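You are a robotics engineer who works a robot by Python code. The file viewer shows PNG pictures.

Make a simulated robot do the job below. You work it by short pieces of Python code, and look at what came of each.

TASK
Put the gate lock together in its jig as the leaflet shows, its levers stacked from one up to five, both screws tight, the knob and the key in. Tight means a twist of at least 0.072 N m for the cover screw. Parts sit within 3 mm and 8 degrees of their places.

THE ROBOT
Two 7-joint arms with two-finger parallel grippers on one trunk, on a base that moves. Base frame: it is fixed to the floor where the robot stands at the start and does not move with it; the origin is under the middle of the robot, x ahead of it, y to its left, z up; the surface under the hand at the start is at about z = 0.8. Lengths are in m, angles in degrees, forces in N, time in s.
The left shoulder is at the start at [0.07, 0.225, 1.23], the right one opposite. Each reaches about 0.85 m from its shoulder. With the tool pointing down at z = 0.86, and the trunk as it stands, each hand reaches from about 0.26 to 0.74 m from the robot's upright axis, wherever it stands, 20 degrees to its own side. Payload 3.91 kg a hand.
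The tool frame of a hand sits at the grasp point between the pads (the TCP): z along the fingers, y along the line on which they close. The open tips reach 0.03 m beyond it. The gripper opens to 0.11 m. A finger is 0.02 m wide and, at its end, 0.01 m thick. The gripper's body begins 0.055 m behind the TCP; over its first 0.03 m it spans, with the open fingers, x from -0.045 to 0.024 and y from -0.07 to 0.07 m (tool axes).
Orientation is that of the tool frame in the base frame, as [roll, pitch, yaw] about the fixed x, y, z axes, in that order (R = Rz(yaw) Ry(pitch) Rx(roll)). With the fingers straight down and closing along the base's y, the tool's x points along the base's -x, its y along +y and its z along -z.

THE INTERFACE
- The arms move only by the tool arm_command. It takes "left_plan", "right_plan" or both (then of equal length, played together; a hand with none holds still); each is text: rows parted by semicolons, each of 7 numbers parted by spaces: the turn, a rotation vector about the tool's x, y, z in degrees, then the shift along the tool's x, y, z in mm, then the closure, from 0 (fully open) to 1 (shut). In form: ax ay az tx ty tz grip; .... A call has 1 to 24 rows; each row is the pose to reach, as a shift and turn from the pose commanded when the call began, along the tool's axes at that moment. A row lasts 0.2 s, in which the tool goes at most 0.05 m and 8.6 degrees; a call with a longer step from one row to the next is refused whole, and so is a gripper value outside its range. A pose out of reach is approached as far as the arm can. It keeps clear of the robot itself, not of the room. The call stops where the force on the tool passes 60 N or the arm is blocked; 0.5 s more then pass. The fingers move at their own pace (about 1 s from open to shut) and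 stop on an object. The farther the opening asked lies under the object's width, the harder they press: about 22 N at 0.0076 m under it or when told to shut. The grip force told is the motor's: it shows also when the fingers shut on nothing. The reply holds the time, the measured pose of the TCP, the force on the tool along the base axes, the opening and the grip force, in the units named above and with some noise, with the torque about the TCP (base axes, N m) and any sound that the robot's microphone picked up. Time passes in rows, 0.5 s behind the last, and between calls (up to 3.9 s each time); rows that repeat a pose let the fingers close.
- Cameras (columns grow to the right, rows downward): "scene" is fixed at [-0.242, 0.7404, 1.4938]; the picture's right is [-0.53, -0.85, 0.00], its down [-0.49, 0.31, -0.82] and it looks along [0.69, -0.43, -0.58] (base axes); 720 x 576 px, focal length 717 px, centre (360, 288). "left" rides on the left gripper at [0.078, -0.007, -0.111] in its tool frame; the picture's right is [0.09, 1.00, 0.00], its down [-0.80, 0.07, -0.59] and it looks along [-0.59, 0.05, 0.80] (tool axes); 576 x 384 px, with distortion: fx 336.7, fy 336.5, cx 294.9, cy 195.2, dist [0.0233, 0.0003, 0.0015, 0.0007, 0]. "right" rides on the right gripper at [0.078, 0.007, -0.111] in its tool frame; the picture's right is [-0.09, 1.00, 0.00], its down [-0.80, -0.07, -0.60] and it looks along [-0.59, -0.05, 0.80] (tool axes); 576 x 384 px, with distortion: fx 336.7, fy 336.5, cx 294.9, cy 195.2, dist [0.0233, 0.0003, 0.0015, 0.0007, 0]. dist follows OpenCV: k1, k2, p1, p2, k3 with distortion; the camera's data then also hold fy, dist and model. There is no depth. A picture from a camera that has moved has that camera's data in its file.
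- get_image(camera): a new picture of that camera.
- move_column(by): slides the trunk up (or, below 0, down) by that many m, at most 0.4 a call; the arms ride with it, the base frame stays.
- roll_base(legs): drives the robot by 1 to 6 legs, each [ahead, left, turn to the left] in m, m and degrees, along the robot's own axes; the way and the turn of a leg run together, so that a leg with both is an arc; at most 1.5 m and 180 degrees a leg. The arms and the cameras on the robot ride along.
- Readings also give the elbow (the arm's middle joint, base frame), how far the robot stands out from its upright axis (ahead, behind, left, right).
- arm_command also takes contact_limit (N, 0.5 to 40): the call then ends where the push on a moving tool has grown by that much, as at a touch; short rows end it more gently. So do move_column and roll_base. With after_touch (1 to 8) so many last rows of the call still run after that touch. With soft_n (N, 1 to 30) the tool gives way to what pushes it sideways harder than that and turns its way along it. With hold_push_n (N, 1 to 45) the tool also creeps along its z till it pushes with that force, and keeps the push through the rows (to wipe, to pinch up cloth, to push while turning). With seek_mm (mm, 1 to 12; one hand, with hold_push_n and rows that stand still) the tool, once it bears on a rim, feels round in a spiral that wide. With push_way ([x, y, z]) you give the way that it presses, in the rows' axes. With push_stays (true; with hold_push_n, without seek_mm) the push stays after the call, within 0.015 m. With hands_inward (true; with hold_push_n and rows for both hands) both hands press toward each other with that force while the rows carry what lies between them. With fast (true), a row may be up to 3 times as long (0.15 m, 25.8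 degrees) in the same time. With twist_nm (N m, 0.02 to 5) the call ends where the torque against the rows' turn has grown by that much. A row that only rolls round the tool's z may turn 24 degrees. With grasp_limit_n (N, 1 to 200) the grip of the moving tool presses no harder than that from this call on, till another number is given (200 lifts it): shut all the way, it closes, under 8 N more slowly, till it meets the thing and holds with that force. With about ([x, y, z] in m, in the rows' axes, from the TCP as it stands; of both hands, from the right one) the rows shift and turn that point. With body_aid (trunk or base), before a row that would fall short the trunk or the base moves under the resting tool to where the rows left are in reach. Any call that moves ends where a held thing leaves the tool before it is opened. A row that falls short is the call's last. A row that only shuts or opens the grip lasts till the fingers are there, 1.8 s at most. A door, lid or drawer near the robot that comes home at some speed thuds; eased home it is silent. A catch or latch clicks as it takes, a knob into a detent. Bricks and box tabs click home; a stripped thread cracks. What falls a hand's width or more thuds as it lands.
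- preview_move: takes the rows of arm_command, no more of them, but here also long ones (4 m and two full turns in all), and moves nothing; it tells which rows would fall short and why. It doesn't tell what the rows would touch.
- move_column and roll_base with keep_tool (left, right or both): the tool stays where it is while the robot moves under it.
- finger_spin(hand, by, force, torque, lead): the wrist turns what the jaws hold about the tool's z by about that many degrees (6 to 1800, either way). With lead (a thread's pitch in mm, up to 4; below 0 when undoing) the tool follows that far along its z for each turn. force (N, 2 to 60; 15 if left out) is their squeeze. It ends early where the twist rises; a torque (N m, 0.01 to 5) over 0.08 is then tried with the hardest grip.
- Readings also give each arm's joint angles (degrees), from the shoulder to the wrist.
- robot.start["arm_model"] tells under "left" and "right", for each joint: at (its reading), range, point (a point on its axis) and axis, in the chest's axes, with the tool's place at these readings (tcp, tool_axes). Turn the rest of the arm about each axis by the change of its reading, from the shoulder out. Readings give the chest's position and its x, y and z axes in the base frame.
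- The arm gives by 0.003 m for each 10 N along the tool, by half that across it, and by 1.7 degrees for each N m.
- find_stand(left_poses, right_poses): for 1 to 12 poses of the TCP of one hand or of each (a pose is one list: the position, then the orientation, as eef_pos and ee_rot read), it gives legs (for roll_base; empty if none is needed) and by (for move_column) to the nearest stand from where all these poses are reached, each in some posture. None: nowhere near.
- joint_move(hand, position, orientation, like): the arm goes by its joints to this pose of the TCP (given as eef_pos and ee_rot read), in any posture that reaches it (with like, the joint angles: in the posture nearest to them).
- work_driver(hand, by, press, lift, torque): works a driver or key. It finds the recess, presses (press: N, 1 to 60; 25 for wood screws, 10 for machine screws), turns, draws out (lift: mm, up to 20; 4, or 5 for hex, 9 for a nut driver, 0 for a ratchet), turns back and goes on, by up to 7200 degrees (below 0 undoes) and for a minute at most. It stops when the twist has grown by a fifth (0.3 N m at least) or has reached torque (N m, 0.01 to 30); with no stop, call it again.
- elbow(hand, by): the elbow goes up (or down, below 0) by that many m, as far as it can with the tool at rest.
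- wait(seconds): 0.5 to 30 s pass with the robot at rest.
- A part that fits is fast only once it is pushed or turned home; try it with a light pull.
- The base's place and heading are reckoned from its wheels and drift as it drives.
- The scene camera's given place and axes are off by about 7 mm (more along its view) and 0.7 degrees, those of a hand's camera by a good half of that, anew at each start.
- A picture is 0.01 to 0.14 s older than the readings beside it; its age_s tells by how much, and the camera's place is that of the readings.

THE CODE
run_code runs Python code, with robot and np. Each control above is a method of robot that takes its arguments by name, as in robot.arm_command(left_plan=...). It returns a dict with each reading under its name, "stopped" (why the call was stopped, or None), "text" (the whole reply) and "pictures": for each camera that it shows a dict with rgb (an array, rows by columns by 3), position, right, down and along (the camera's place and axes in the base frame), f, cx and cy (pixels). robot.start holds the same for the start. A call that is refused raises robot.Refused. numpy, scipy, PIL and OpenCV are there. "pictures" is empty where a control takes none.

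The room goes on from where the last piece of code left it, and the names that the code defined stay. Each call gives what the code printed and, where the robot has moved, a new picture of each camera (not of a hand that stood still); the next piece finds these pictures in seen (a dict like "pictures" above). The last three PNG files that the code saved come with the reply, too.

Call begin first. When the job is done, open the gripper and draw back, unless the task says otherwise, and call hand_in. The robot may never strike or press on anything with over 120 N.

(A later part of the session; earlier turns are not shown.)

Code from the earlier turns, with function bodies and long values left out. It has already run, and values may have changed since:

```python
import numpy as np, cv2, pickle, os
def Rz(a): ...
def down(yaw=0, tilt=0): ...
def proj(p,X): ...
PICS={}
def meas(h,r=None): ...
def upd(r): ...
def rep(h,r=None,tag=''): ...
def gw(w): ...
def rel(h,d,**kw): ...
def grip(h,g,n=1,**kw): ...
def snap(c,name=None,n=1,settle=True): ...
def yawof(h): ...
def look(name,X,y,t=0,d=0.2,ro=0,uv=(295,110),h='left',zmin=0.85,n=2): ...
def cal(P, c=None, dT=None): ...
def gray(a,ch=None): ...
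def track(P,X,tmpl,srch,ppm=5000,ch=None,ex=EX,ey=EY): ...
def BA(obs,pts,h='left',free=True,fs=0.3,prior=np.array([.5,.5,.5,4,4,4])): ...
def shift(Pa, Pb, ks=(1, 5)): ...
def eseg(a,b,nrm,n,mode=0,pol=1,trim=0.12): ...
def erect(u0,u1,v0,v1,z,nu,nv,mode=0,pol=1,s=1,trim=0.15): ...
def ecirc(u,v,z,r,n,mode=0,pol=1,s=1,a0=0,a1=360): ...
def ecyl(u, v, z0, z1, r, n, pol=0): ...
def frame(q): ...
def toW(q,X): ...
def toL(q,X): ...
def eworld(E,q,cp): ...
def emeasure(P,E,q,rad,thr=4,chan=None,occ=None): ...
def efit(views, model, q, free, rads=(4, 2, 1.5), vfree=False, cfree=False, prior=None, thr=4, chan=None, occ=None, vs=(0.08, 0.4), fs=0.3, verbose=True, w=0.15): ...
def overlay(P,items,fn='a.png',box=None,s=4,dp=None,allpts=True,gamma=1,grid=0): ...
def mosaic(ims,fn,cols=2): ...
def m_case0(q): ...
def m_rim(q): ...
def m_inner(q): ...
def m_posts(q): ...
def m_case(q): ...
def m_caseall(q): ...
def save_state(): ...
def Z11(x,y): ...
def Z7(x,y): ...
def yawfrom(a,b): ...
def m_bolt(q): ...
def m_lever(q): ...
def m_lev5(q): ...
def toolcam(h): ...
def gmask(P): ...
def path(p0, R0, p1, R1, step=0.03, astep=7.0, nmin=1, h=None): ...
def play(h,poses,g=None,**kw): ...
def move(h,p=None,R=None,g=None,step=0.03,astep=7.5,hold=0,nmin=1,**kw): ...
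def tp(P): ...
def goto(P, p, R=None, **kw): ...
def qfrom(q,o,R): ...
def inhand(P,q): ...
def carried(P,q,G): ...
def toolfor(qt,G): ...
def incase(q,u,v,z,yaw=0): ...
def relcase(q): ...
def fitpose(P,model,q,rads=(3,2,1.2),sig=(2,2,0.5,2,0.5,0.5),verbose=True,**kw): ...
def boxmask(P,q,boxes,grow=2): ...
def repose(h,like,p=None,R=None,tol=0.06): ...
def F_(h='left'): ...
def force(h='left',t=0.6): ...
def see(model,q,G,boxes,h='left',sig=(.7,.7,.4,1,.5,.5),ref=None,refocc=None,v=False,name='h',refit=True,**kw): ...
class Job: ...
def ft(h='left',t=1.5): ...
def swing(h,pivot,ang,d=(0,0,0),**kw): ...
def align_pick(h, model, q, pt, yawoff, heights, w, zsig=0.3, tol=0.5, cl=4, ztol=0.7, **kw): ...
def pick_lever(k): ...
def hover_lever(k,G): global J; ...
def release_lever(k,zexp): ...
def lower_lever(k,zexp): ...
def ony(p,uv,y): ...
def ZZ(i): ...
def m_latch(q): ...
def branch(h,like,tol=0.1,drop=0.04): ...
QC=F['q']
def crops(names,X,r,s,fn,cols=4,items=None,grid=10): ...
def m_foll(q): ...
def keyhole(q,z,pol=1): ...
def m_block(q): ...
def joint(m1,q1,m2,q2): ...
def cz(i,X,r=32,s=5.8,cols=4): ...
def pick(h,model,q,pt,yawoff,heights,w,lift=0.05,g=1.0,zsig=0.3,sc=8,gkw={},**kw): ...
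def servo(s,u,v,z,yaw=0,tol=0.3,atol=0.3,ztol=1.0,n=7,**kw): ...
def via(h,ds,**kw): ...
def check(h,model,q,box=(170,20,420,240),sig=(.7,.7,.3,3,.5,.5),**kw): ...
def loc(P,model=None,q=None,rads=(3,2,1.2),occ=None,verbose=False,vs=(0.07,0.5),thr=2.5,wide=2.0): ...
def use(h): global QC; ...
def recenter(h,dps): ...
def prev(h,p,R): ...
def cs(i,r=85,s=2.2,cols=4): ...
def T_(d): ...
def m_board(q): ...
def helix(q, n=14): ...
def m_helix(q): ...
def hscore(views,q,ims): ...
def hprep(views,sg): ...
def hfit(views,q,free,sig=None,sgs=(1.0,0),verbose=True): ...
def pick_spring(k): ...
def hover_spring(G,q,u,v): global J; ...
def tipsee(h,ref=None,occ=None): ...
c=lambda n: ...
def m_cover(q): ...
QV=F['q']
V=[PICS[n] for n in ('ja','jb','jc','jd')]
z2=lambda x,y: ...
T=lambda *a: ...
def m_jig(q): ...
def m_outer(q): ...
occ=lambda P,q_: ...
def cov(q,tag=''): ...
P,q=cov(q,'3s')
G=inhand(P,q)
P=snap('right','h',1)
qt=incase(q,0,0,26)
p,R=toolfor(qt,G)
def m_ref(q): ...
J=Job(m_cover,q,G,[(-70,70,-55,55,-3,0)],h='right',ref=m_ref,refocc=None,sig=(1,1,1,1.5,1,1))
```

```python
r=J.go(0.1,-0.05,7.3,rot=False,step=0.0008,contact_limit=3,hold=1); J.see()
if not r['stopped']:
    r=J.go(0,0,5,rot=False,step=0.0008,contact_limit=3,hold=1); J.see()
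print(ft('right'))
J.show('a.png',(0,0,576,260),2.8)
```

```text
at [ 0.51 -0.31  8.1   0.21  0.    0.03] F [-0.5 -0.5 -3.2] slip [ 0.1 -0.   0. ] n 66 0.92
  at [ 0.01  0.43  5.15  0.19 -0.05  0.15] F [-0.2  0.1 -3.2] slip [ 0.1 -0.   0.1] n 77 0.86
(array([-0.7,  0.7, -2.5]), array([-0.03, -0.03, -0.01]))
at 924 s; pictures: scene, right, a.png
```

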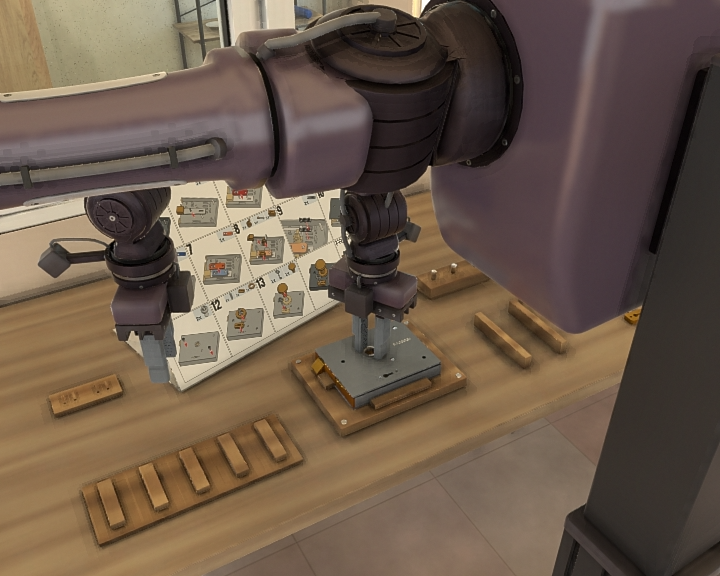

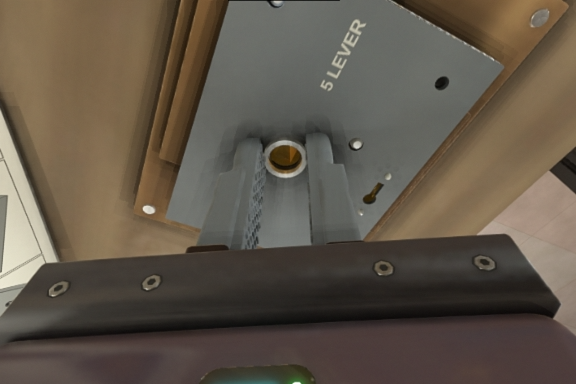

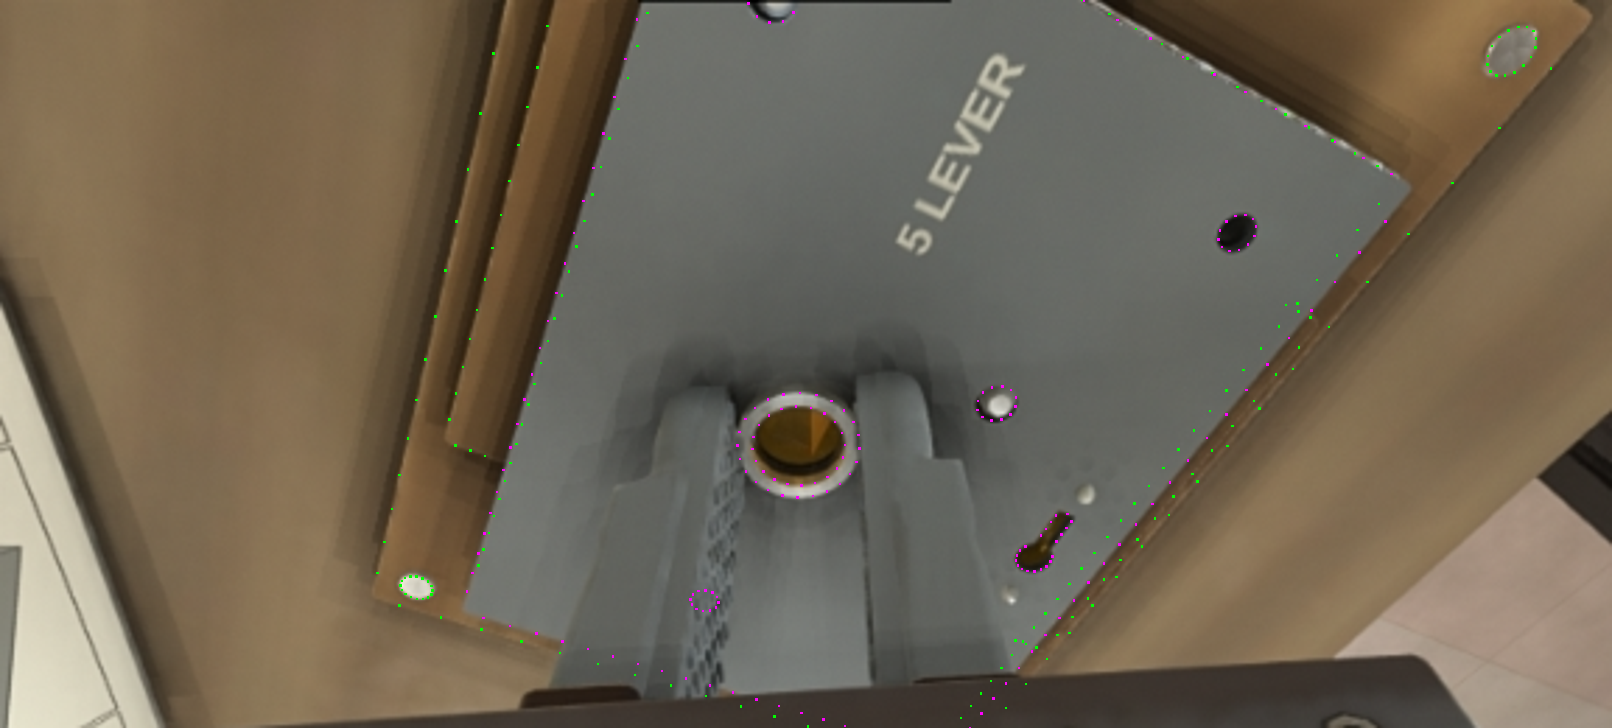

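```python
r=J.go(0,0.1,0.5,rot=False,step=0.0006,contact_limit=5,hold=1); J.see()
print(ft('right'))
J.show('a.png',(0,0,576,260),2.8)
```

```text
stop: stopped in row 7 (right hand): the force on the tool changed by as much as was asked; the commanded pose now lies on the row's line, as far along as the tool got [-0.6, 0.8, -3.0]
  at [-0.1   0.2   2.67  0.46 -0.08  0.11] F [-0.9 -0.7 -2.4] slip [ 0.2 -0.1  0.1] n 79 0.87
(array([-1.1,  0.6, -2.3]), array([-0.02, -0.01, -0.06]))
at 928 s; pictures: scene, a.png
```

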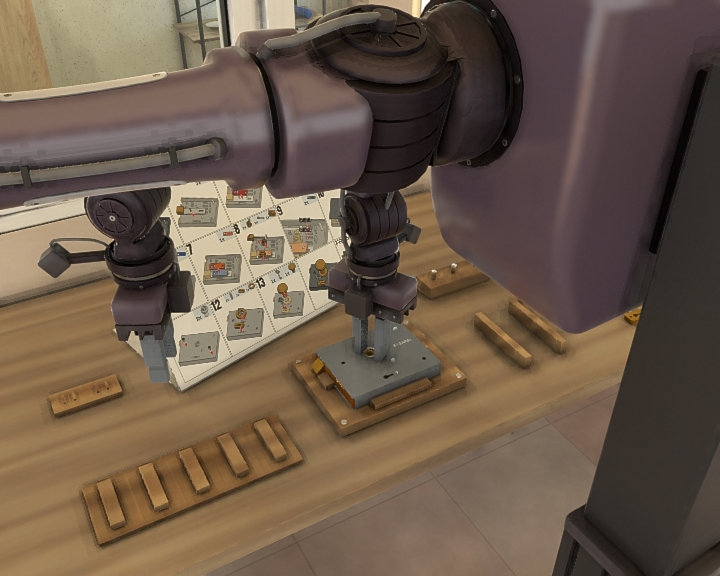

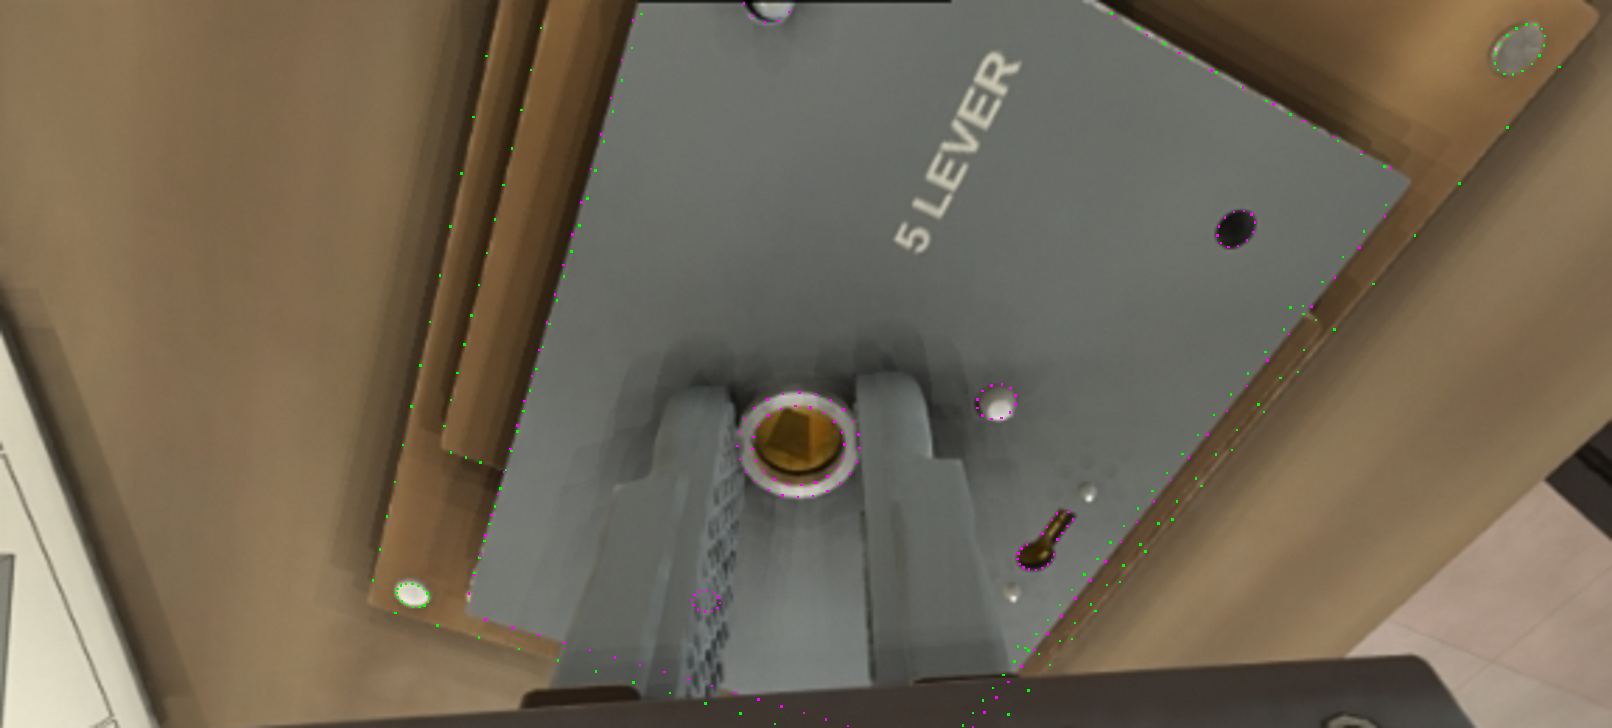

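```python
p,R=meas('right')
move('right',p,Rz(-0.4)@R,hold=2,contact_limit=4); J.see()
r=rel('right',[0,0,-0.0015],step=0.0005,hold=1); J.see(); print(ft('right'))
J.show('a.png',(0,0,576,260),2.8)
```

```text
at [-0.11  0.18  2.59  0.48 -0.08  0.19] F [ 0.9 -1.9 -0.1] slip [ 0.4 -0.1  0.1] n 83 0.87
  at [-0.23  0.22  2.57  0.49 -0.15  0.22] F [-0.2 -1.2  3.1] slip [ 0.4 -0.1  0.2] n 82 0.88
(array([-0.5, -0.2,  2.6]), array([-0.03,  0.06, -0.11]))
at 932 s; pictures: scene, a.png
```

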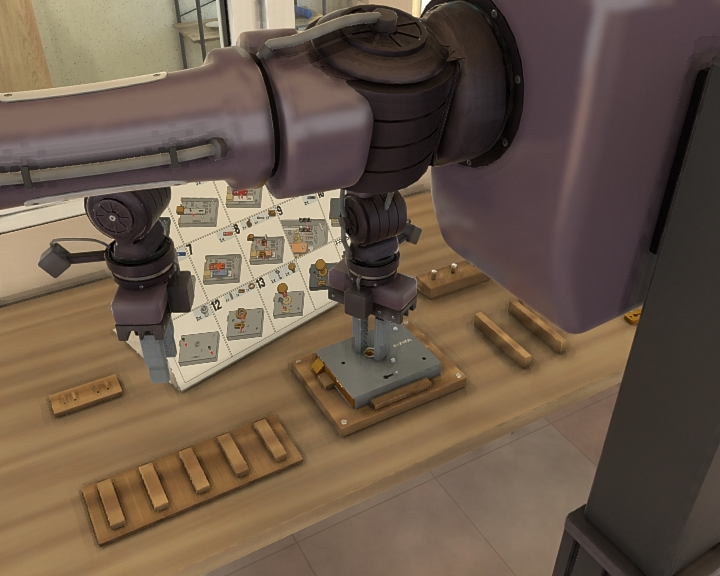

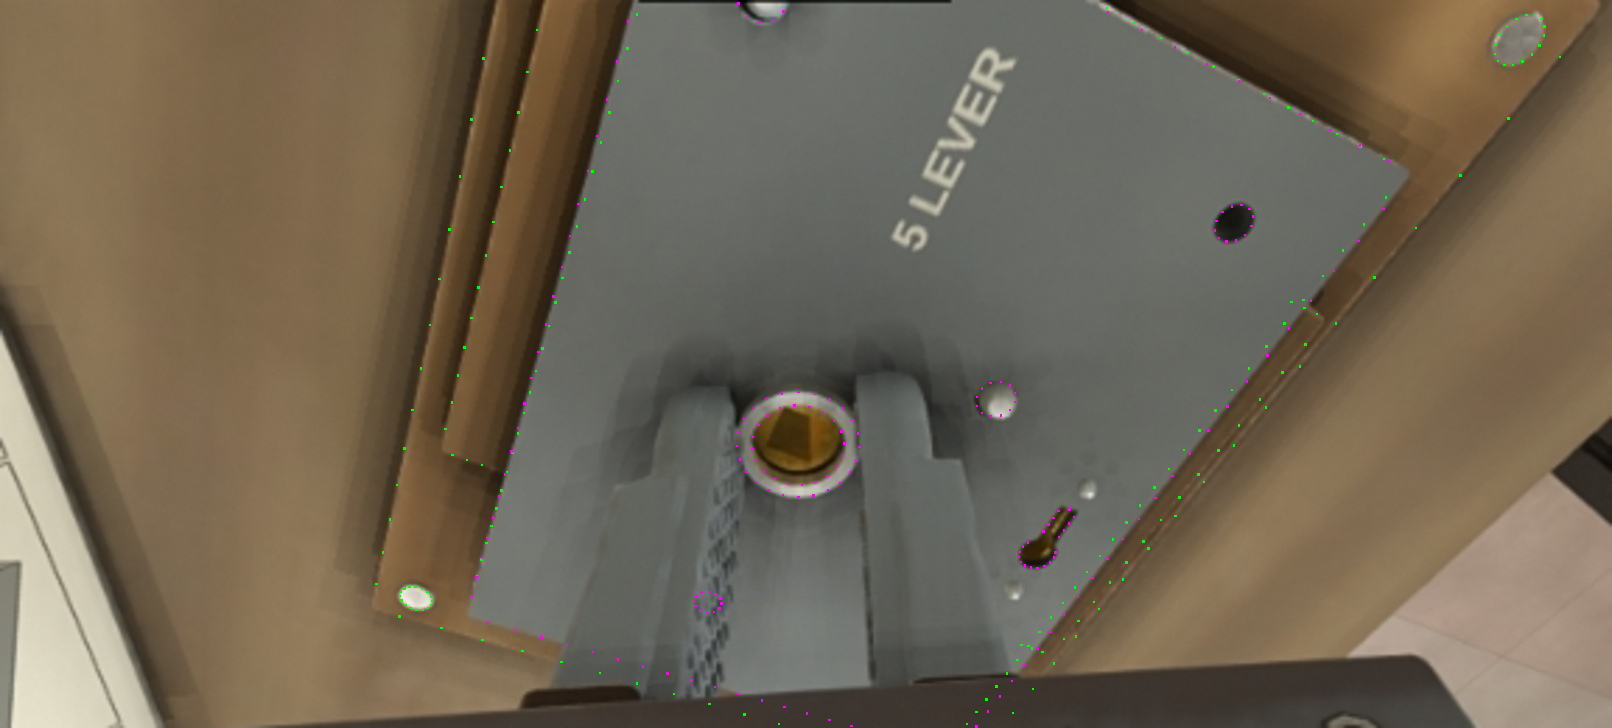

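```python
grip('right',gw(0.030),3)
rel('right',[0,0,0.012],step=0.003); rel('right',[0,0,0.05],g=0.0)
C=toW(QC,[0,0,0])
look('ka',C,90,20,0.24,0,uv=(295,100),h='right',zmin=0.90)
look('kb',C,180,20,0.24,0,uv=(295,100),h='right',zmin=0.90)
look('kc',C,135,-10,0.24,0,uv=(295,100),h='right',zmin=0.90)
V=[PICS[n] for n in ('ka','kb','kc')]
qv=incase(QV,0,0,2.6)
for P in V: loc(P,model=m_jig,occ=lambda P_,q_:boxmask(P,QC,[(-70,70,-55,55,-20,3),(-82,-54,27,45,-16,-3)],1),verbose=True)
qv=fitpose(V,m_cover,qv,sig=(1,1,1,1,1,1)); print(relcase(qv))
mosaic([overlay(P,[(m_jig,QC),(m_cover,qv)],None,(110,0,480,250),2.6) for P in V],'a.png',2)
```

```text
ka right hand would fall short: row 1 (row 1: the arm would meet the robot's body; short by 0.006 m and 6.0 degrees; no clear posture reaches the last pose from here; it does with the base 0.071 m ahead and 0.071 to the left; it does with the tool turned by [11.0, 10.0, -4.0] degrees about the base axes; with body_aid the robot looks for a place from which the rows are in reach)
kb [0.3699 0.3149 0.9436] [97.6, -15.3, -118.1, 115.5, -72.4, -21.4, 40.5] [0.0937, 0.263, 1.3142]
kc [0.421  0.297  0.9457] [88.9, 11.7, -109.5, 105.8, -63.9, 0.3, 48.0] [0.0938, 0.2632, 1.3137]
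Traceback (most recent call last):
  File "code122", line 7, in <module>
    V=[PICS[n] for n in ('ka','kb','kc')]
       ~~~~^^^
KeyError: 'ka'
at 941 s; pictures: scene, right
```

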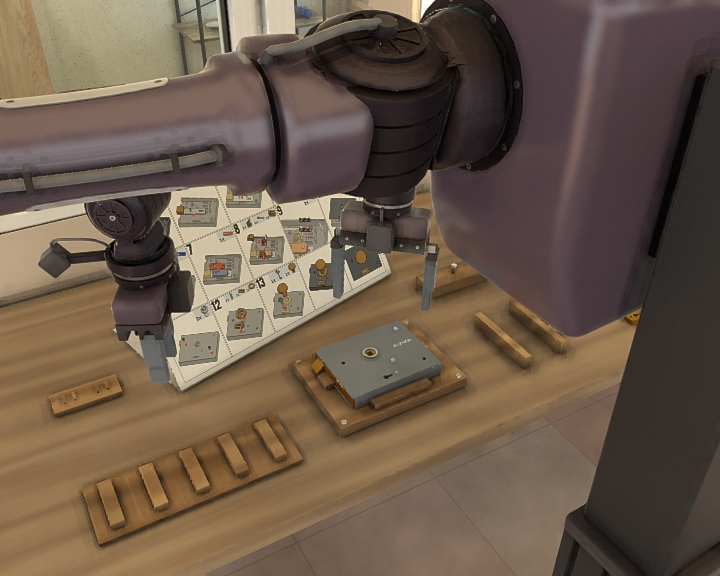

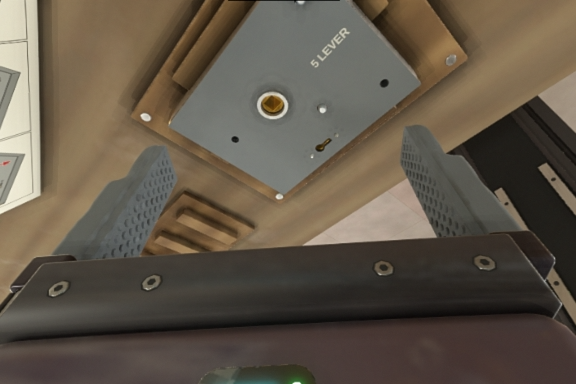

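```python
look('ka',C,270,15,0.24,0,uv=(295,100),h='right',zmin=0.90)
V=[PICS[n] for n in ('ka','kb','kc')]
qv=incase(QV,0,0,2.6)
JOCC=[(-70,70,-55,55,-20,3),(-82,-54,27,45,-16,-3)]
for P in V: loc(P,model=m_jig,occ=lambda P_,q_:boxmask(P,QC,JOCC,1),verbose=True)
qv=fitpose(V,m_cover,qv,sig=(1,1,1,1,1,1)); print(relcase(qv))
for P in V: print(relcase(fitpose(P,m_cover,qv,sig=(1,1,.1,1,.1,.1),verbose=False)))
mosaic([overlay(P,[(m_jig,QC),(m_cover,qv)],None,(110,0,480,250),2.6) for P in V],'a.png',2)
```

```text
ka [0.4036 0.2915 0.9461] [105.9, 8.2, -130.1, 119.0, -34.9, -6.4, -77.2] [0.0931, 0.2625, 1.317]
loc n 120 med 0.14 inl 0.95 [-0.04 -0.01  0.06  0.21 -0.62 -0.23]
loc n 93 med 0.14 inl 0.95 [ 0.01  0.04  0.01 -0.43  0.11 -0.1 ]
loc n 95 med 0.18 inl 0.81 [-0.03 -0.05  0.04  0.22 -0.4  -0.33]
n 506 med 0.12 inl 0.95 x=403.41(0.04) y=315.53(0.05) z=837.49(0.09) yaw=-1.58(0.05) rx=-0.01(0.14) ry=-0.07(0.11) 
[-0.25  0.13  2.81  0.6  -0.01 -0.07]
[-0.36  0.12  2.83  0.57 -0.02 -0.08]
[-0.22  0.16  2.83  0.63 -0.02 -0.05]
[-0.19  0.07  2.8   0.6   0.01 -0.06]
at 946 s; pictures: scene, right, a.png
```

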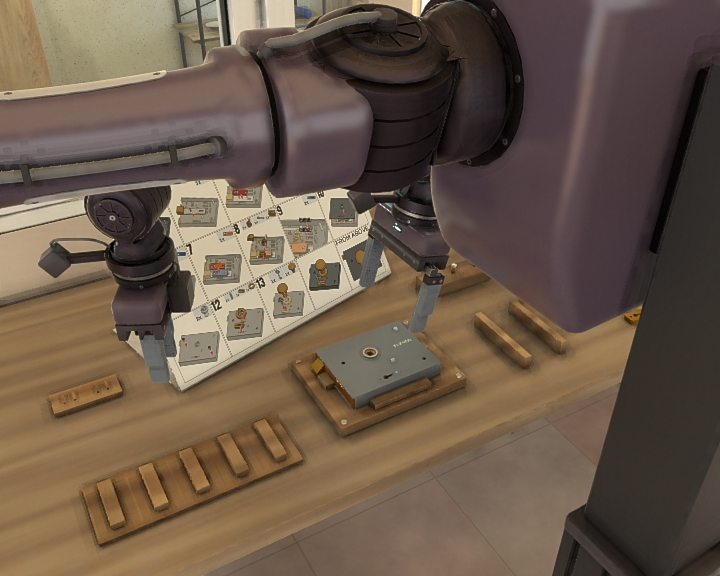

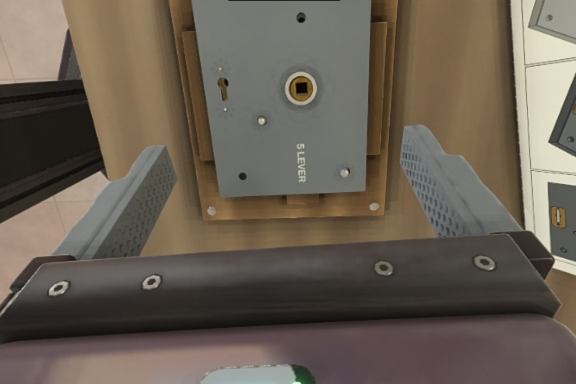

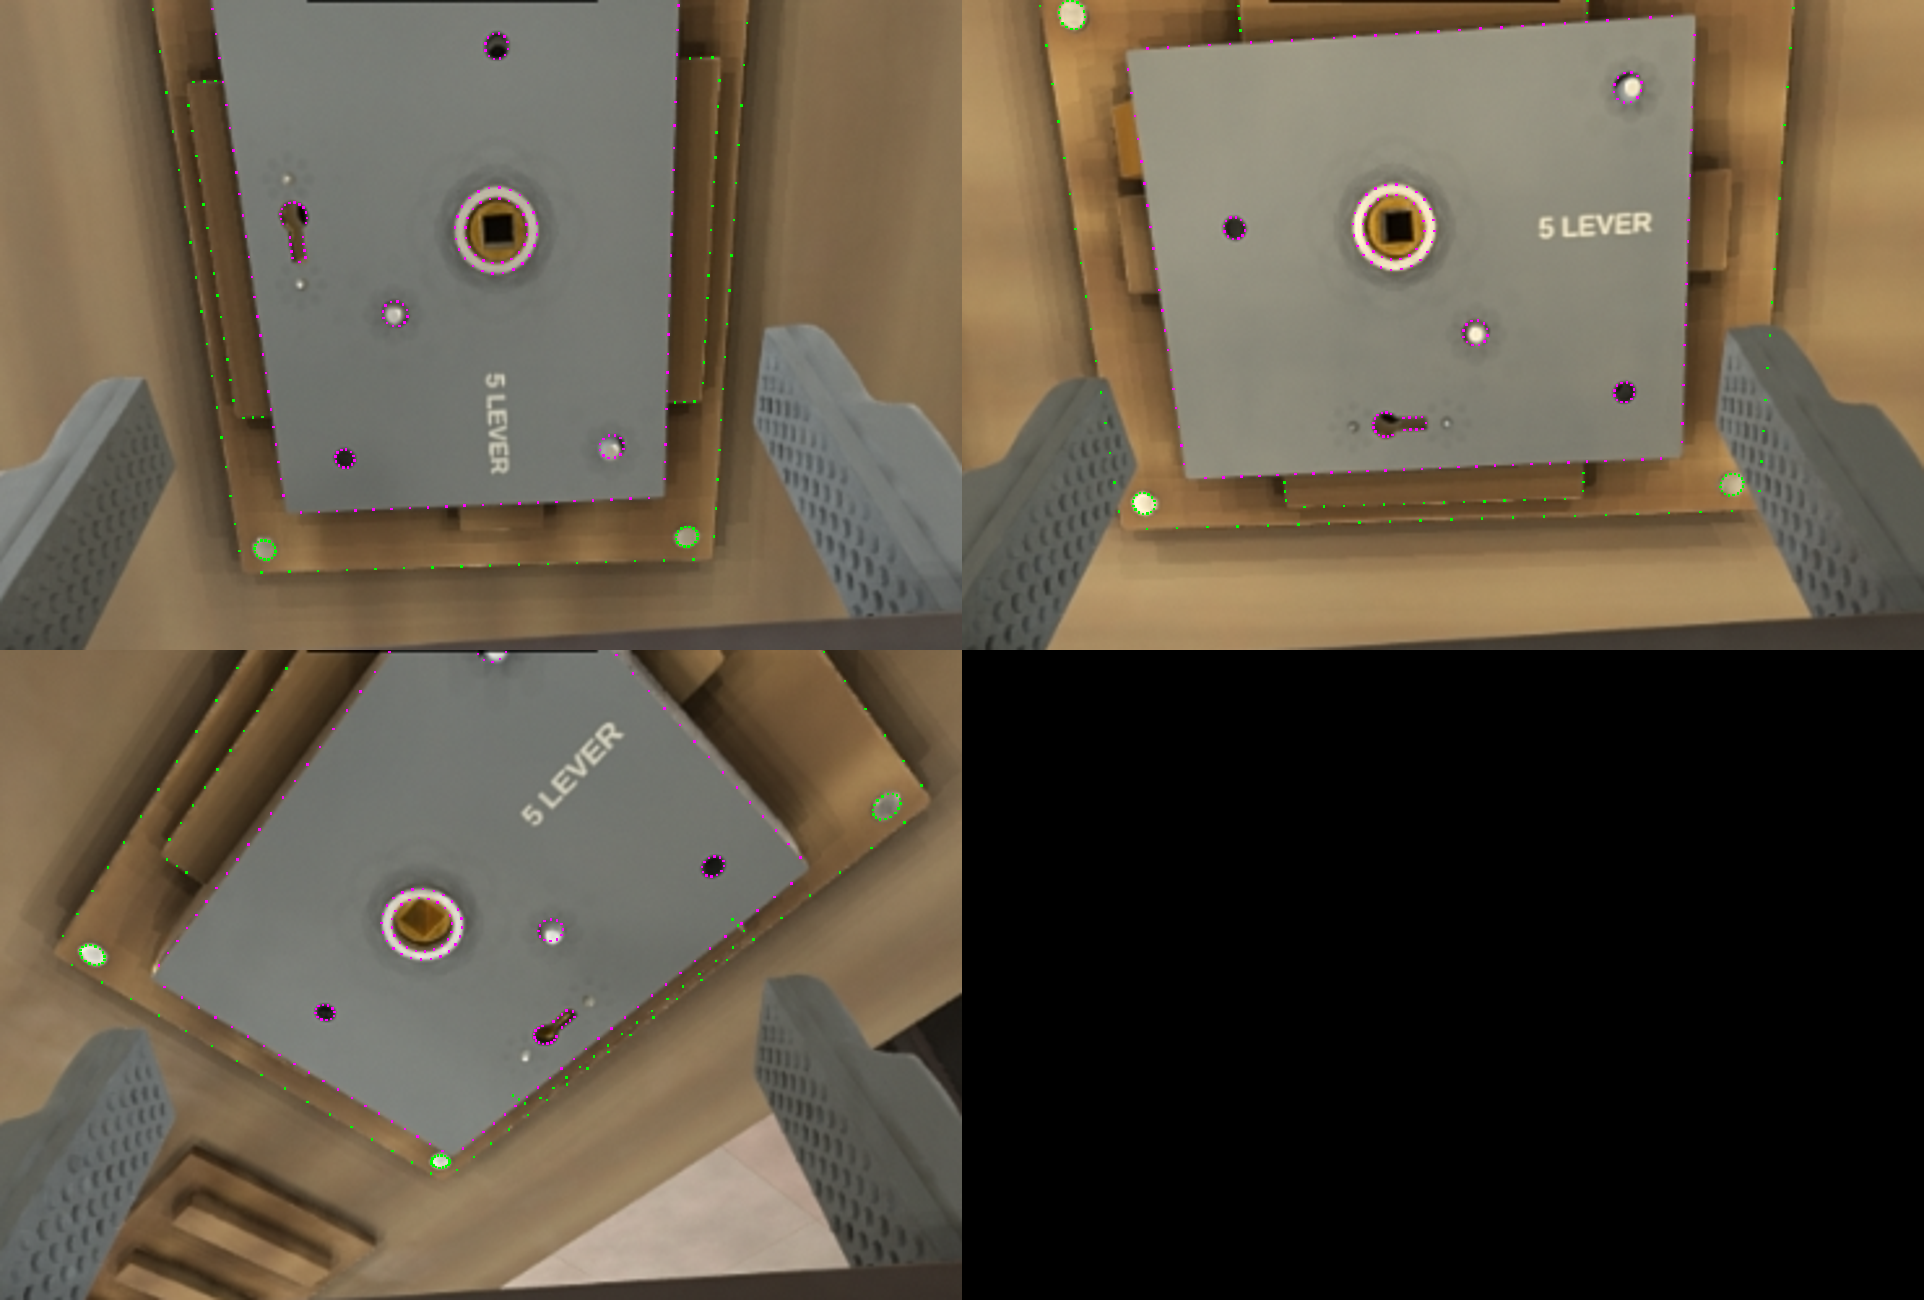

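```python
def m_pins(q):
    return np.vstack([ecirc(14,-18,5.5,2,12,1,1),ecirc(54,40,5.5,2,12,1,1),ecirc(54,-36,0,2.57,12,1,1,-1),ecirc(-48,12,0,2.57,12,1,1,-1),ecirc(54,40,2.8,3,16,1,1),ecirc(14,-18,2.8,3,16,1,1)])
ims=[]
for n in ('ka','kb','kc'):
    P=PICS[n]
    for X in ((54,40,3),(14,-18,3),(54,-36,2),(-48,12,2)):
        u,v=proj(cal(P),toW(QC,X)); ims.append(overlay(P,[(m_pins,QC)],None,(u-13,v-13,u+13,v+13),15))
mosaic(ims,'a.png',4)
```

```text
at 946 s; pictures: a.png
```

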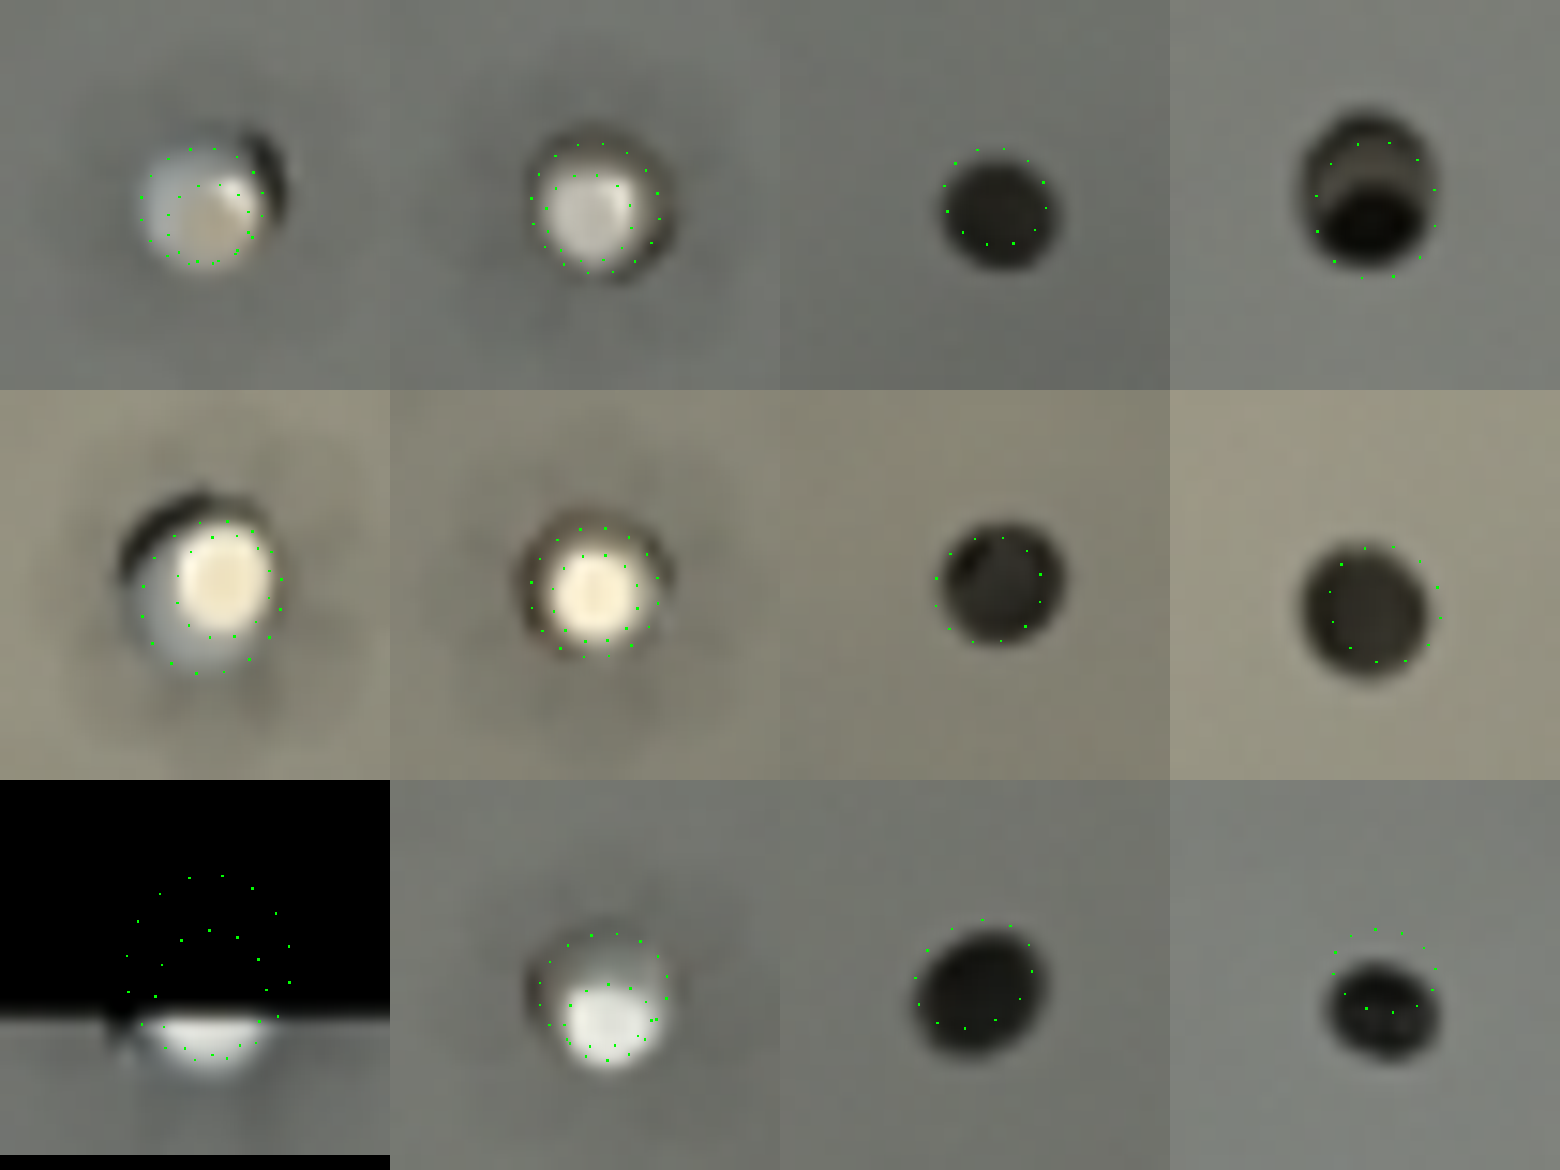

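```python
def covsee(qv,h='right',pr=True):
    P=snap(h,'h',2); F=loc(P,model=m_jig,occ=lambda P_,q_:boxmask(P,QC,JOCC,1))
    q=fitpose(P,m_cover,qv,sig=(1,1,.1,1,.1,.1),verbose=False); p,R=tp(P); e=toL(QC,p+R[:,2]*0.03)
    if pr: print('  tips',e.round(2),'cover',relcase(q),'n',len(F['res']),'%.2f'%np.mean(F['res']<.5),F_(h))
    return P,q,e
Rt=down(QC['yaw']+180)
move('right',toW(QC,[57,70,30+40]),Rt,g=1.0)
P,q,e=covsee(qv)
goto(P,toW(QC,[57,69.5,30-6]),Rt,step=0.004,contact_limit=4,hold=1)
P,q,e=covsee(qv)
overlay(P,[(m_jig,QC),(m_cover,q)],'a.png',(0,0,576,260),2.8)
```

```text
tips [57.02 71.76 39.35] cover [-0.22  0.22  2.82  0.61 -0.01 -0.05] n 58 1.00 [-0.2  0.7  0.4]
  tips [57.15 68.84 -6.09] cover [-0.25  0.13  2.81  0.53 -0.01 -0.07] n 37 0.95 [-0.1  0.7 -0.1]
at 954 s; pictures: scene, right, a.png
```

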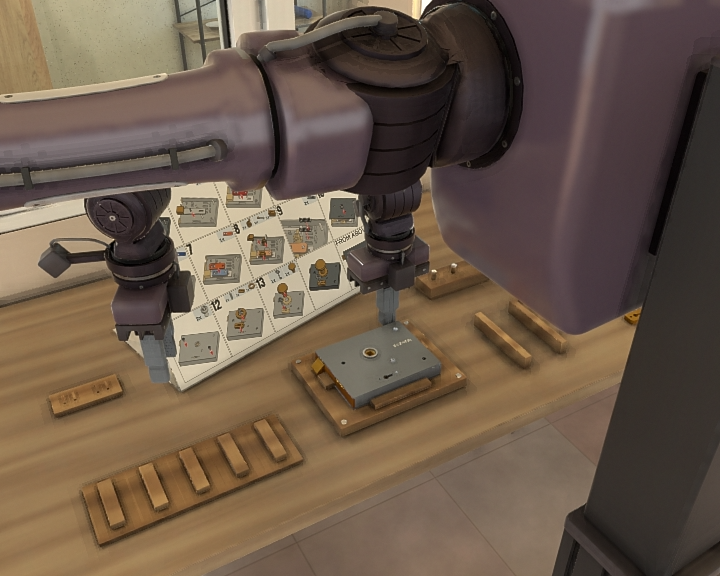

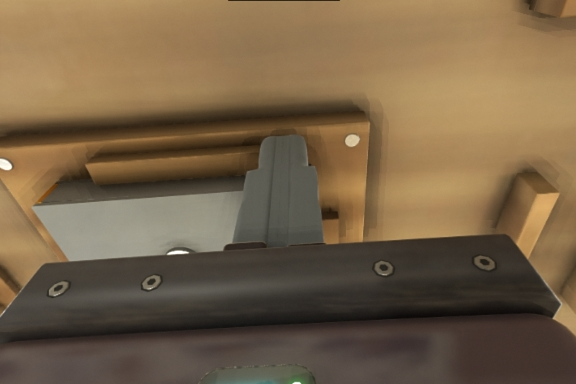

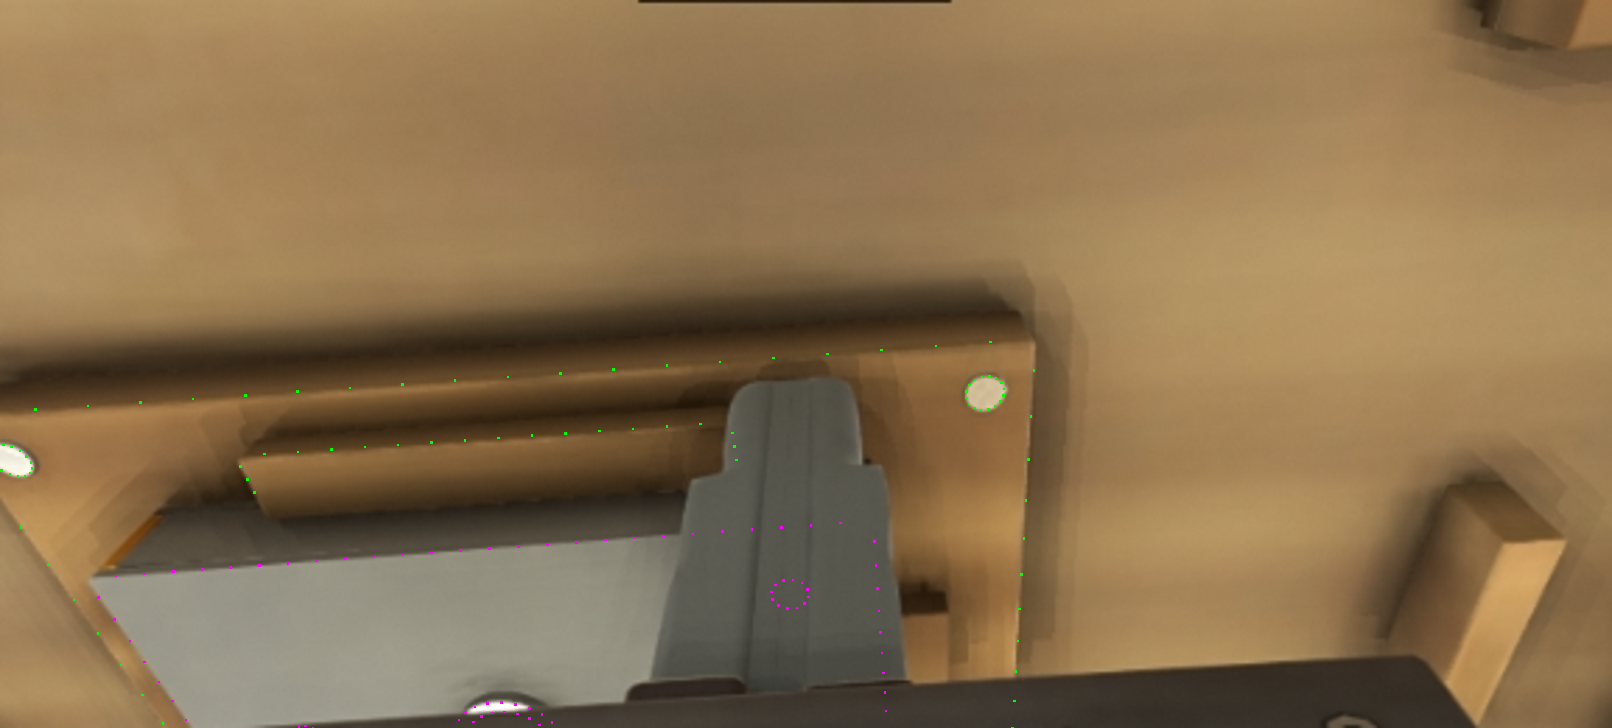

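```python
dv=toW(QC,[0,1,0])-toW(QC,[0,0,0]); du=toW(QC,[1,0,0])-toW(QC,[0,0,0])
r=rel('right',-dv*4.6,step=0.0004,contact_limit=4.0); print(r['stopped'])
P,q,e=covsee(qv); print(ft('right'))
overlay(P,[(m_jig,QC),(m_cover,q)],'a.png',(0,80,400,260),4)
```

```text
None
  tips [57.12 65.24 -6.11] cover [-0.26  0.13  2.81  0.52 -0.01 -0.07] n 34 0.91 [-1.  -0.6  0. ]
(array([ 0.1, -0.6,  0. ]), array([-0.01,  0.02,  0.01]))
at 959 s; pictures: scene, right, a.png
```

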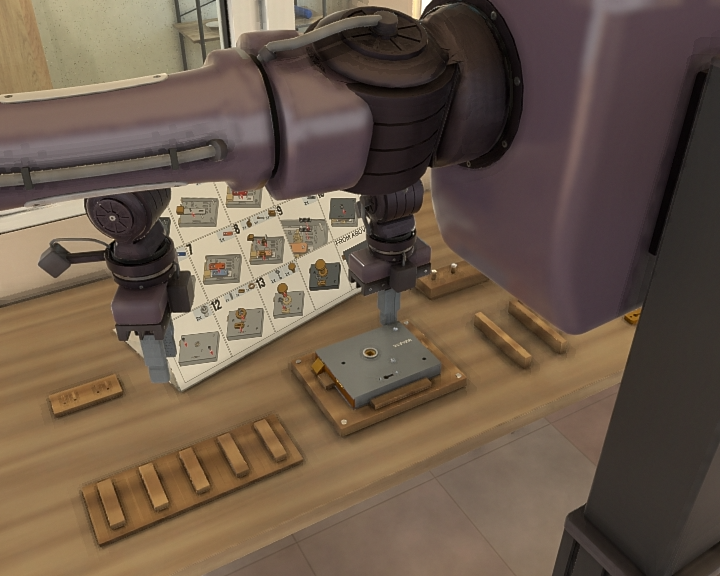

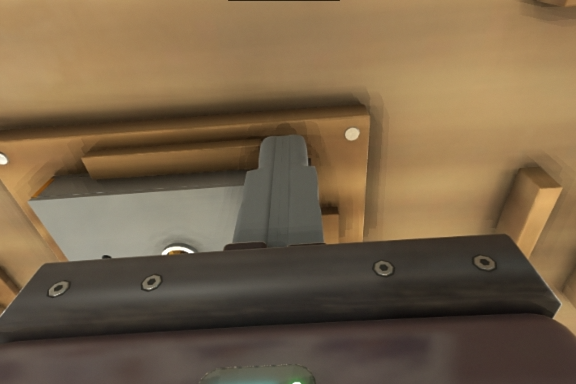

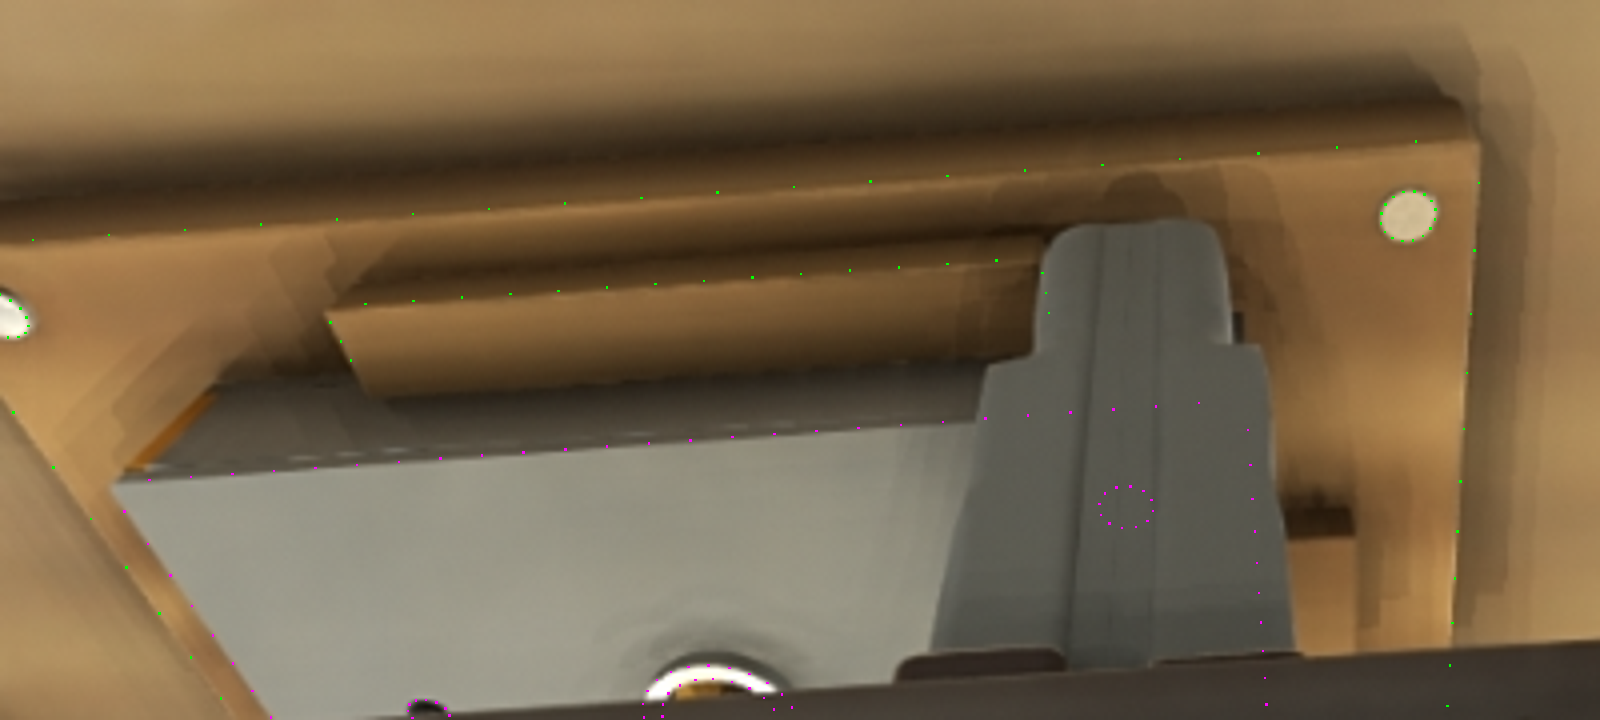

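```python
r=rel('right',-dv*2.0,step=0.0003,contact_limit=4.0,hold=1); print(r['stopped'])
P,q,e=covsee(qv); print(ft('right'))
overlay(P,[(m_jig,QC),(m_cover,q)],'a.png',(0,80,400,260),4)
```

```text
None
  tips [57.32 63.95 -5.63] cover [-0.11  0.13  2.81  0.28 -0.01 -0.07] n 34 0.97 [ 2.4 -0.6  0.5]
(array([ 2.6, -0.3,  0.1]), array([-0.03, -0.09,  0.01]))
at 963 s; pictures: scene, a.png
```

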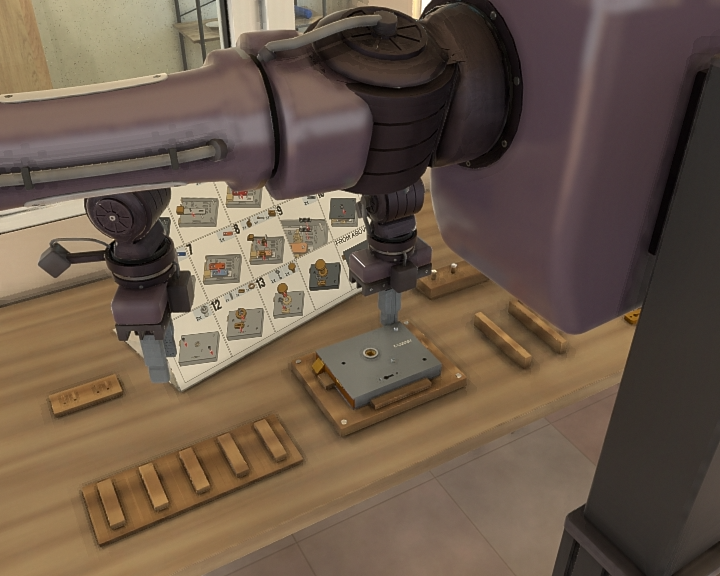

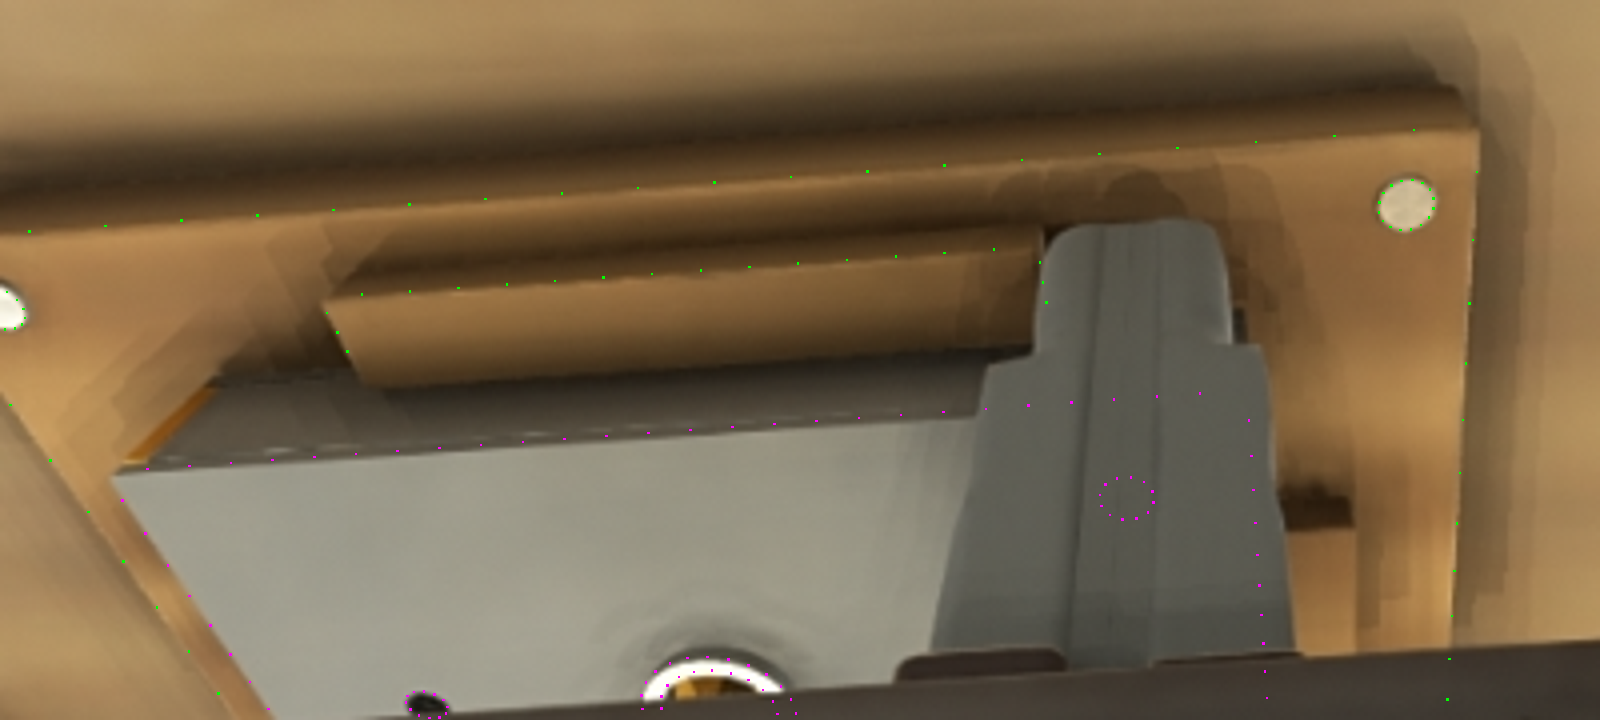

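```python
rel('right',dv*4,step=0.002); rel('right',[0,0,0.05])
def covcheck():
    global qv
    look('kb',C,180,20,0.24,0,uv=(295,100),h='right',zmin=0.90)
    look('ka',C,270,15,0.24,0,uv=(295,100),h='right',zmin=0.90)
    V=[PICS[n] for n in ('ka','kb')]
    for P in V: loc(P,model=m_jig,occ=lambda P_,q_:boxmask(P,QC,JOCC,1),verbose=True)
    qv=fitpose(V,m_cover,qv,sig=(1,1,1,1,1,1)); print(relcase(qv))
    ims=[]
    for P in V:
        for X in ((54,40,3),(14,-18,3),(54,-36,2),(-48,12,2)):
            u,v=proj(cal(P),toW(QC,X)); ims.append(overlay(P,[(m_pins,QC)],None,(u-13,v-13,u+13,v+13),15))
    mosaic(ims,'a.png',4)
    print('hole offsets',[(toL(QC,toW(qv,(u,v,0)))[:2]-(u,v)).round(2) for u,v in ((54,40),(14,-18),(54,-36),(-48,12),(-6,10),(-12,-42))])
grip('right',0.0); covcheck()
```

```text
kb [0.3699 0.3149 0.9436] [93.2, -13.4, -116.6, 114.2, -76.1, -24.1, 38.6] [0.0928, 0.2639, 1.3158]
ka [0.4036 0.2915 0.9461] [106.1, 7.9, -130.1, 119.2, -34.8, -6.6, -76.8] [0.0932, 0.2622, 1.3175]
loc n 121 med 0.13 inl 0.98 [-0.01 -0.02  0.06  0.29 -0.19 -0.16]
loc n 100 med 0.13 inl 0.95 [ 0.01  0.02  0.05 -0.44  0.05  0.13]
n 360 med 0.11 inl 0.94 x=402.38(0.05) y=315.60(0.05) z=837.60(0.14) yaw=-2.25(0.05) rx=-0.08(0.24) ry=-0.08(0.18) 
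[-0.29 -0.91  2.92 -0.06 -0.08 -0.08]
hole offsets [array([-0.25, -0.96]), array([-0.31, -0.92]), array([-0.33, -0.96]), array([-0.28, -0.86]), array([-0.28, -0.9 ]), array([-0.34, -0.89])]
at 971 s; pictures: scene, right, a.png
```

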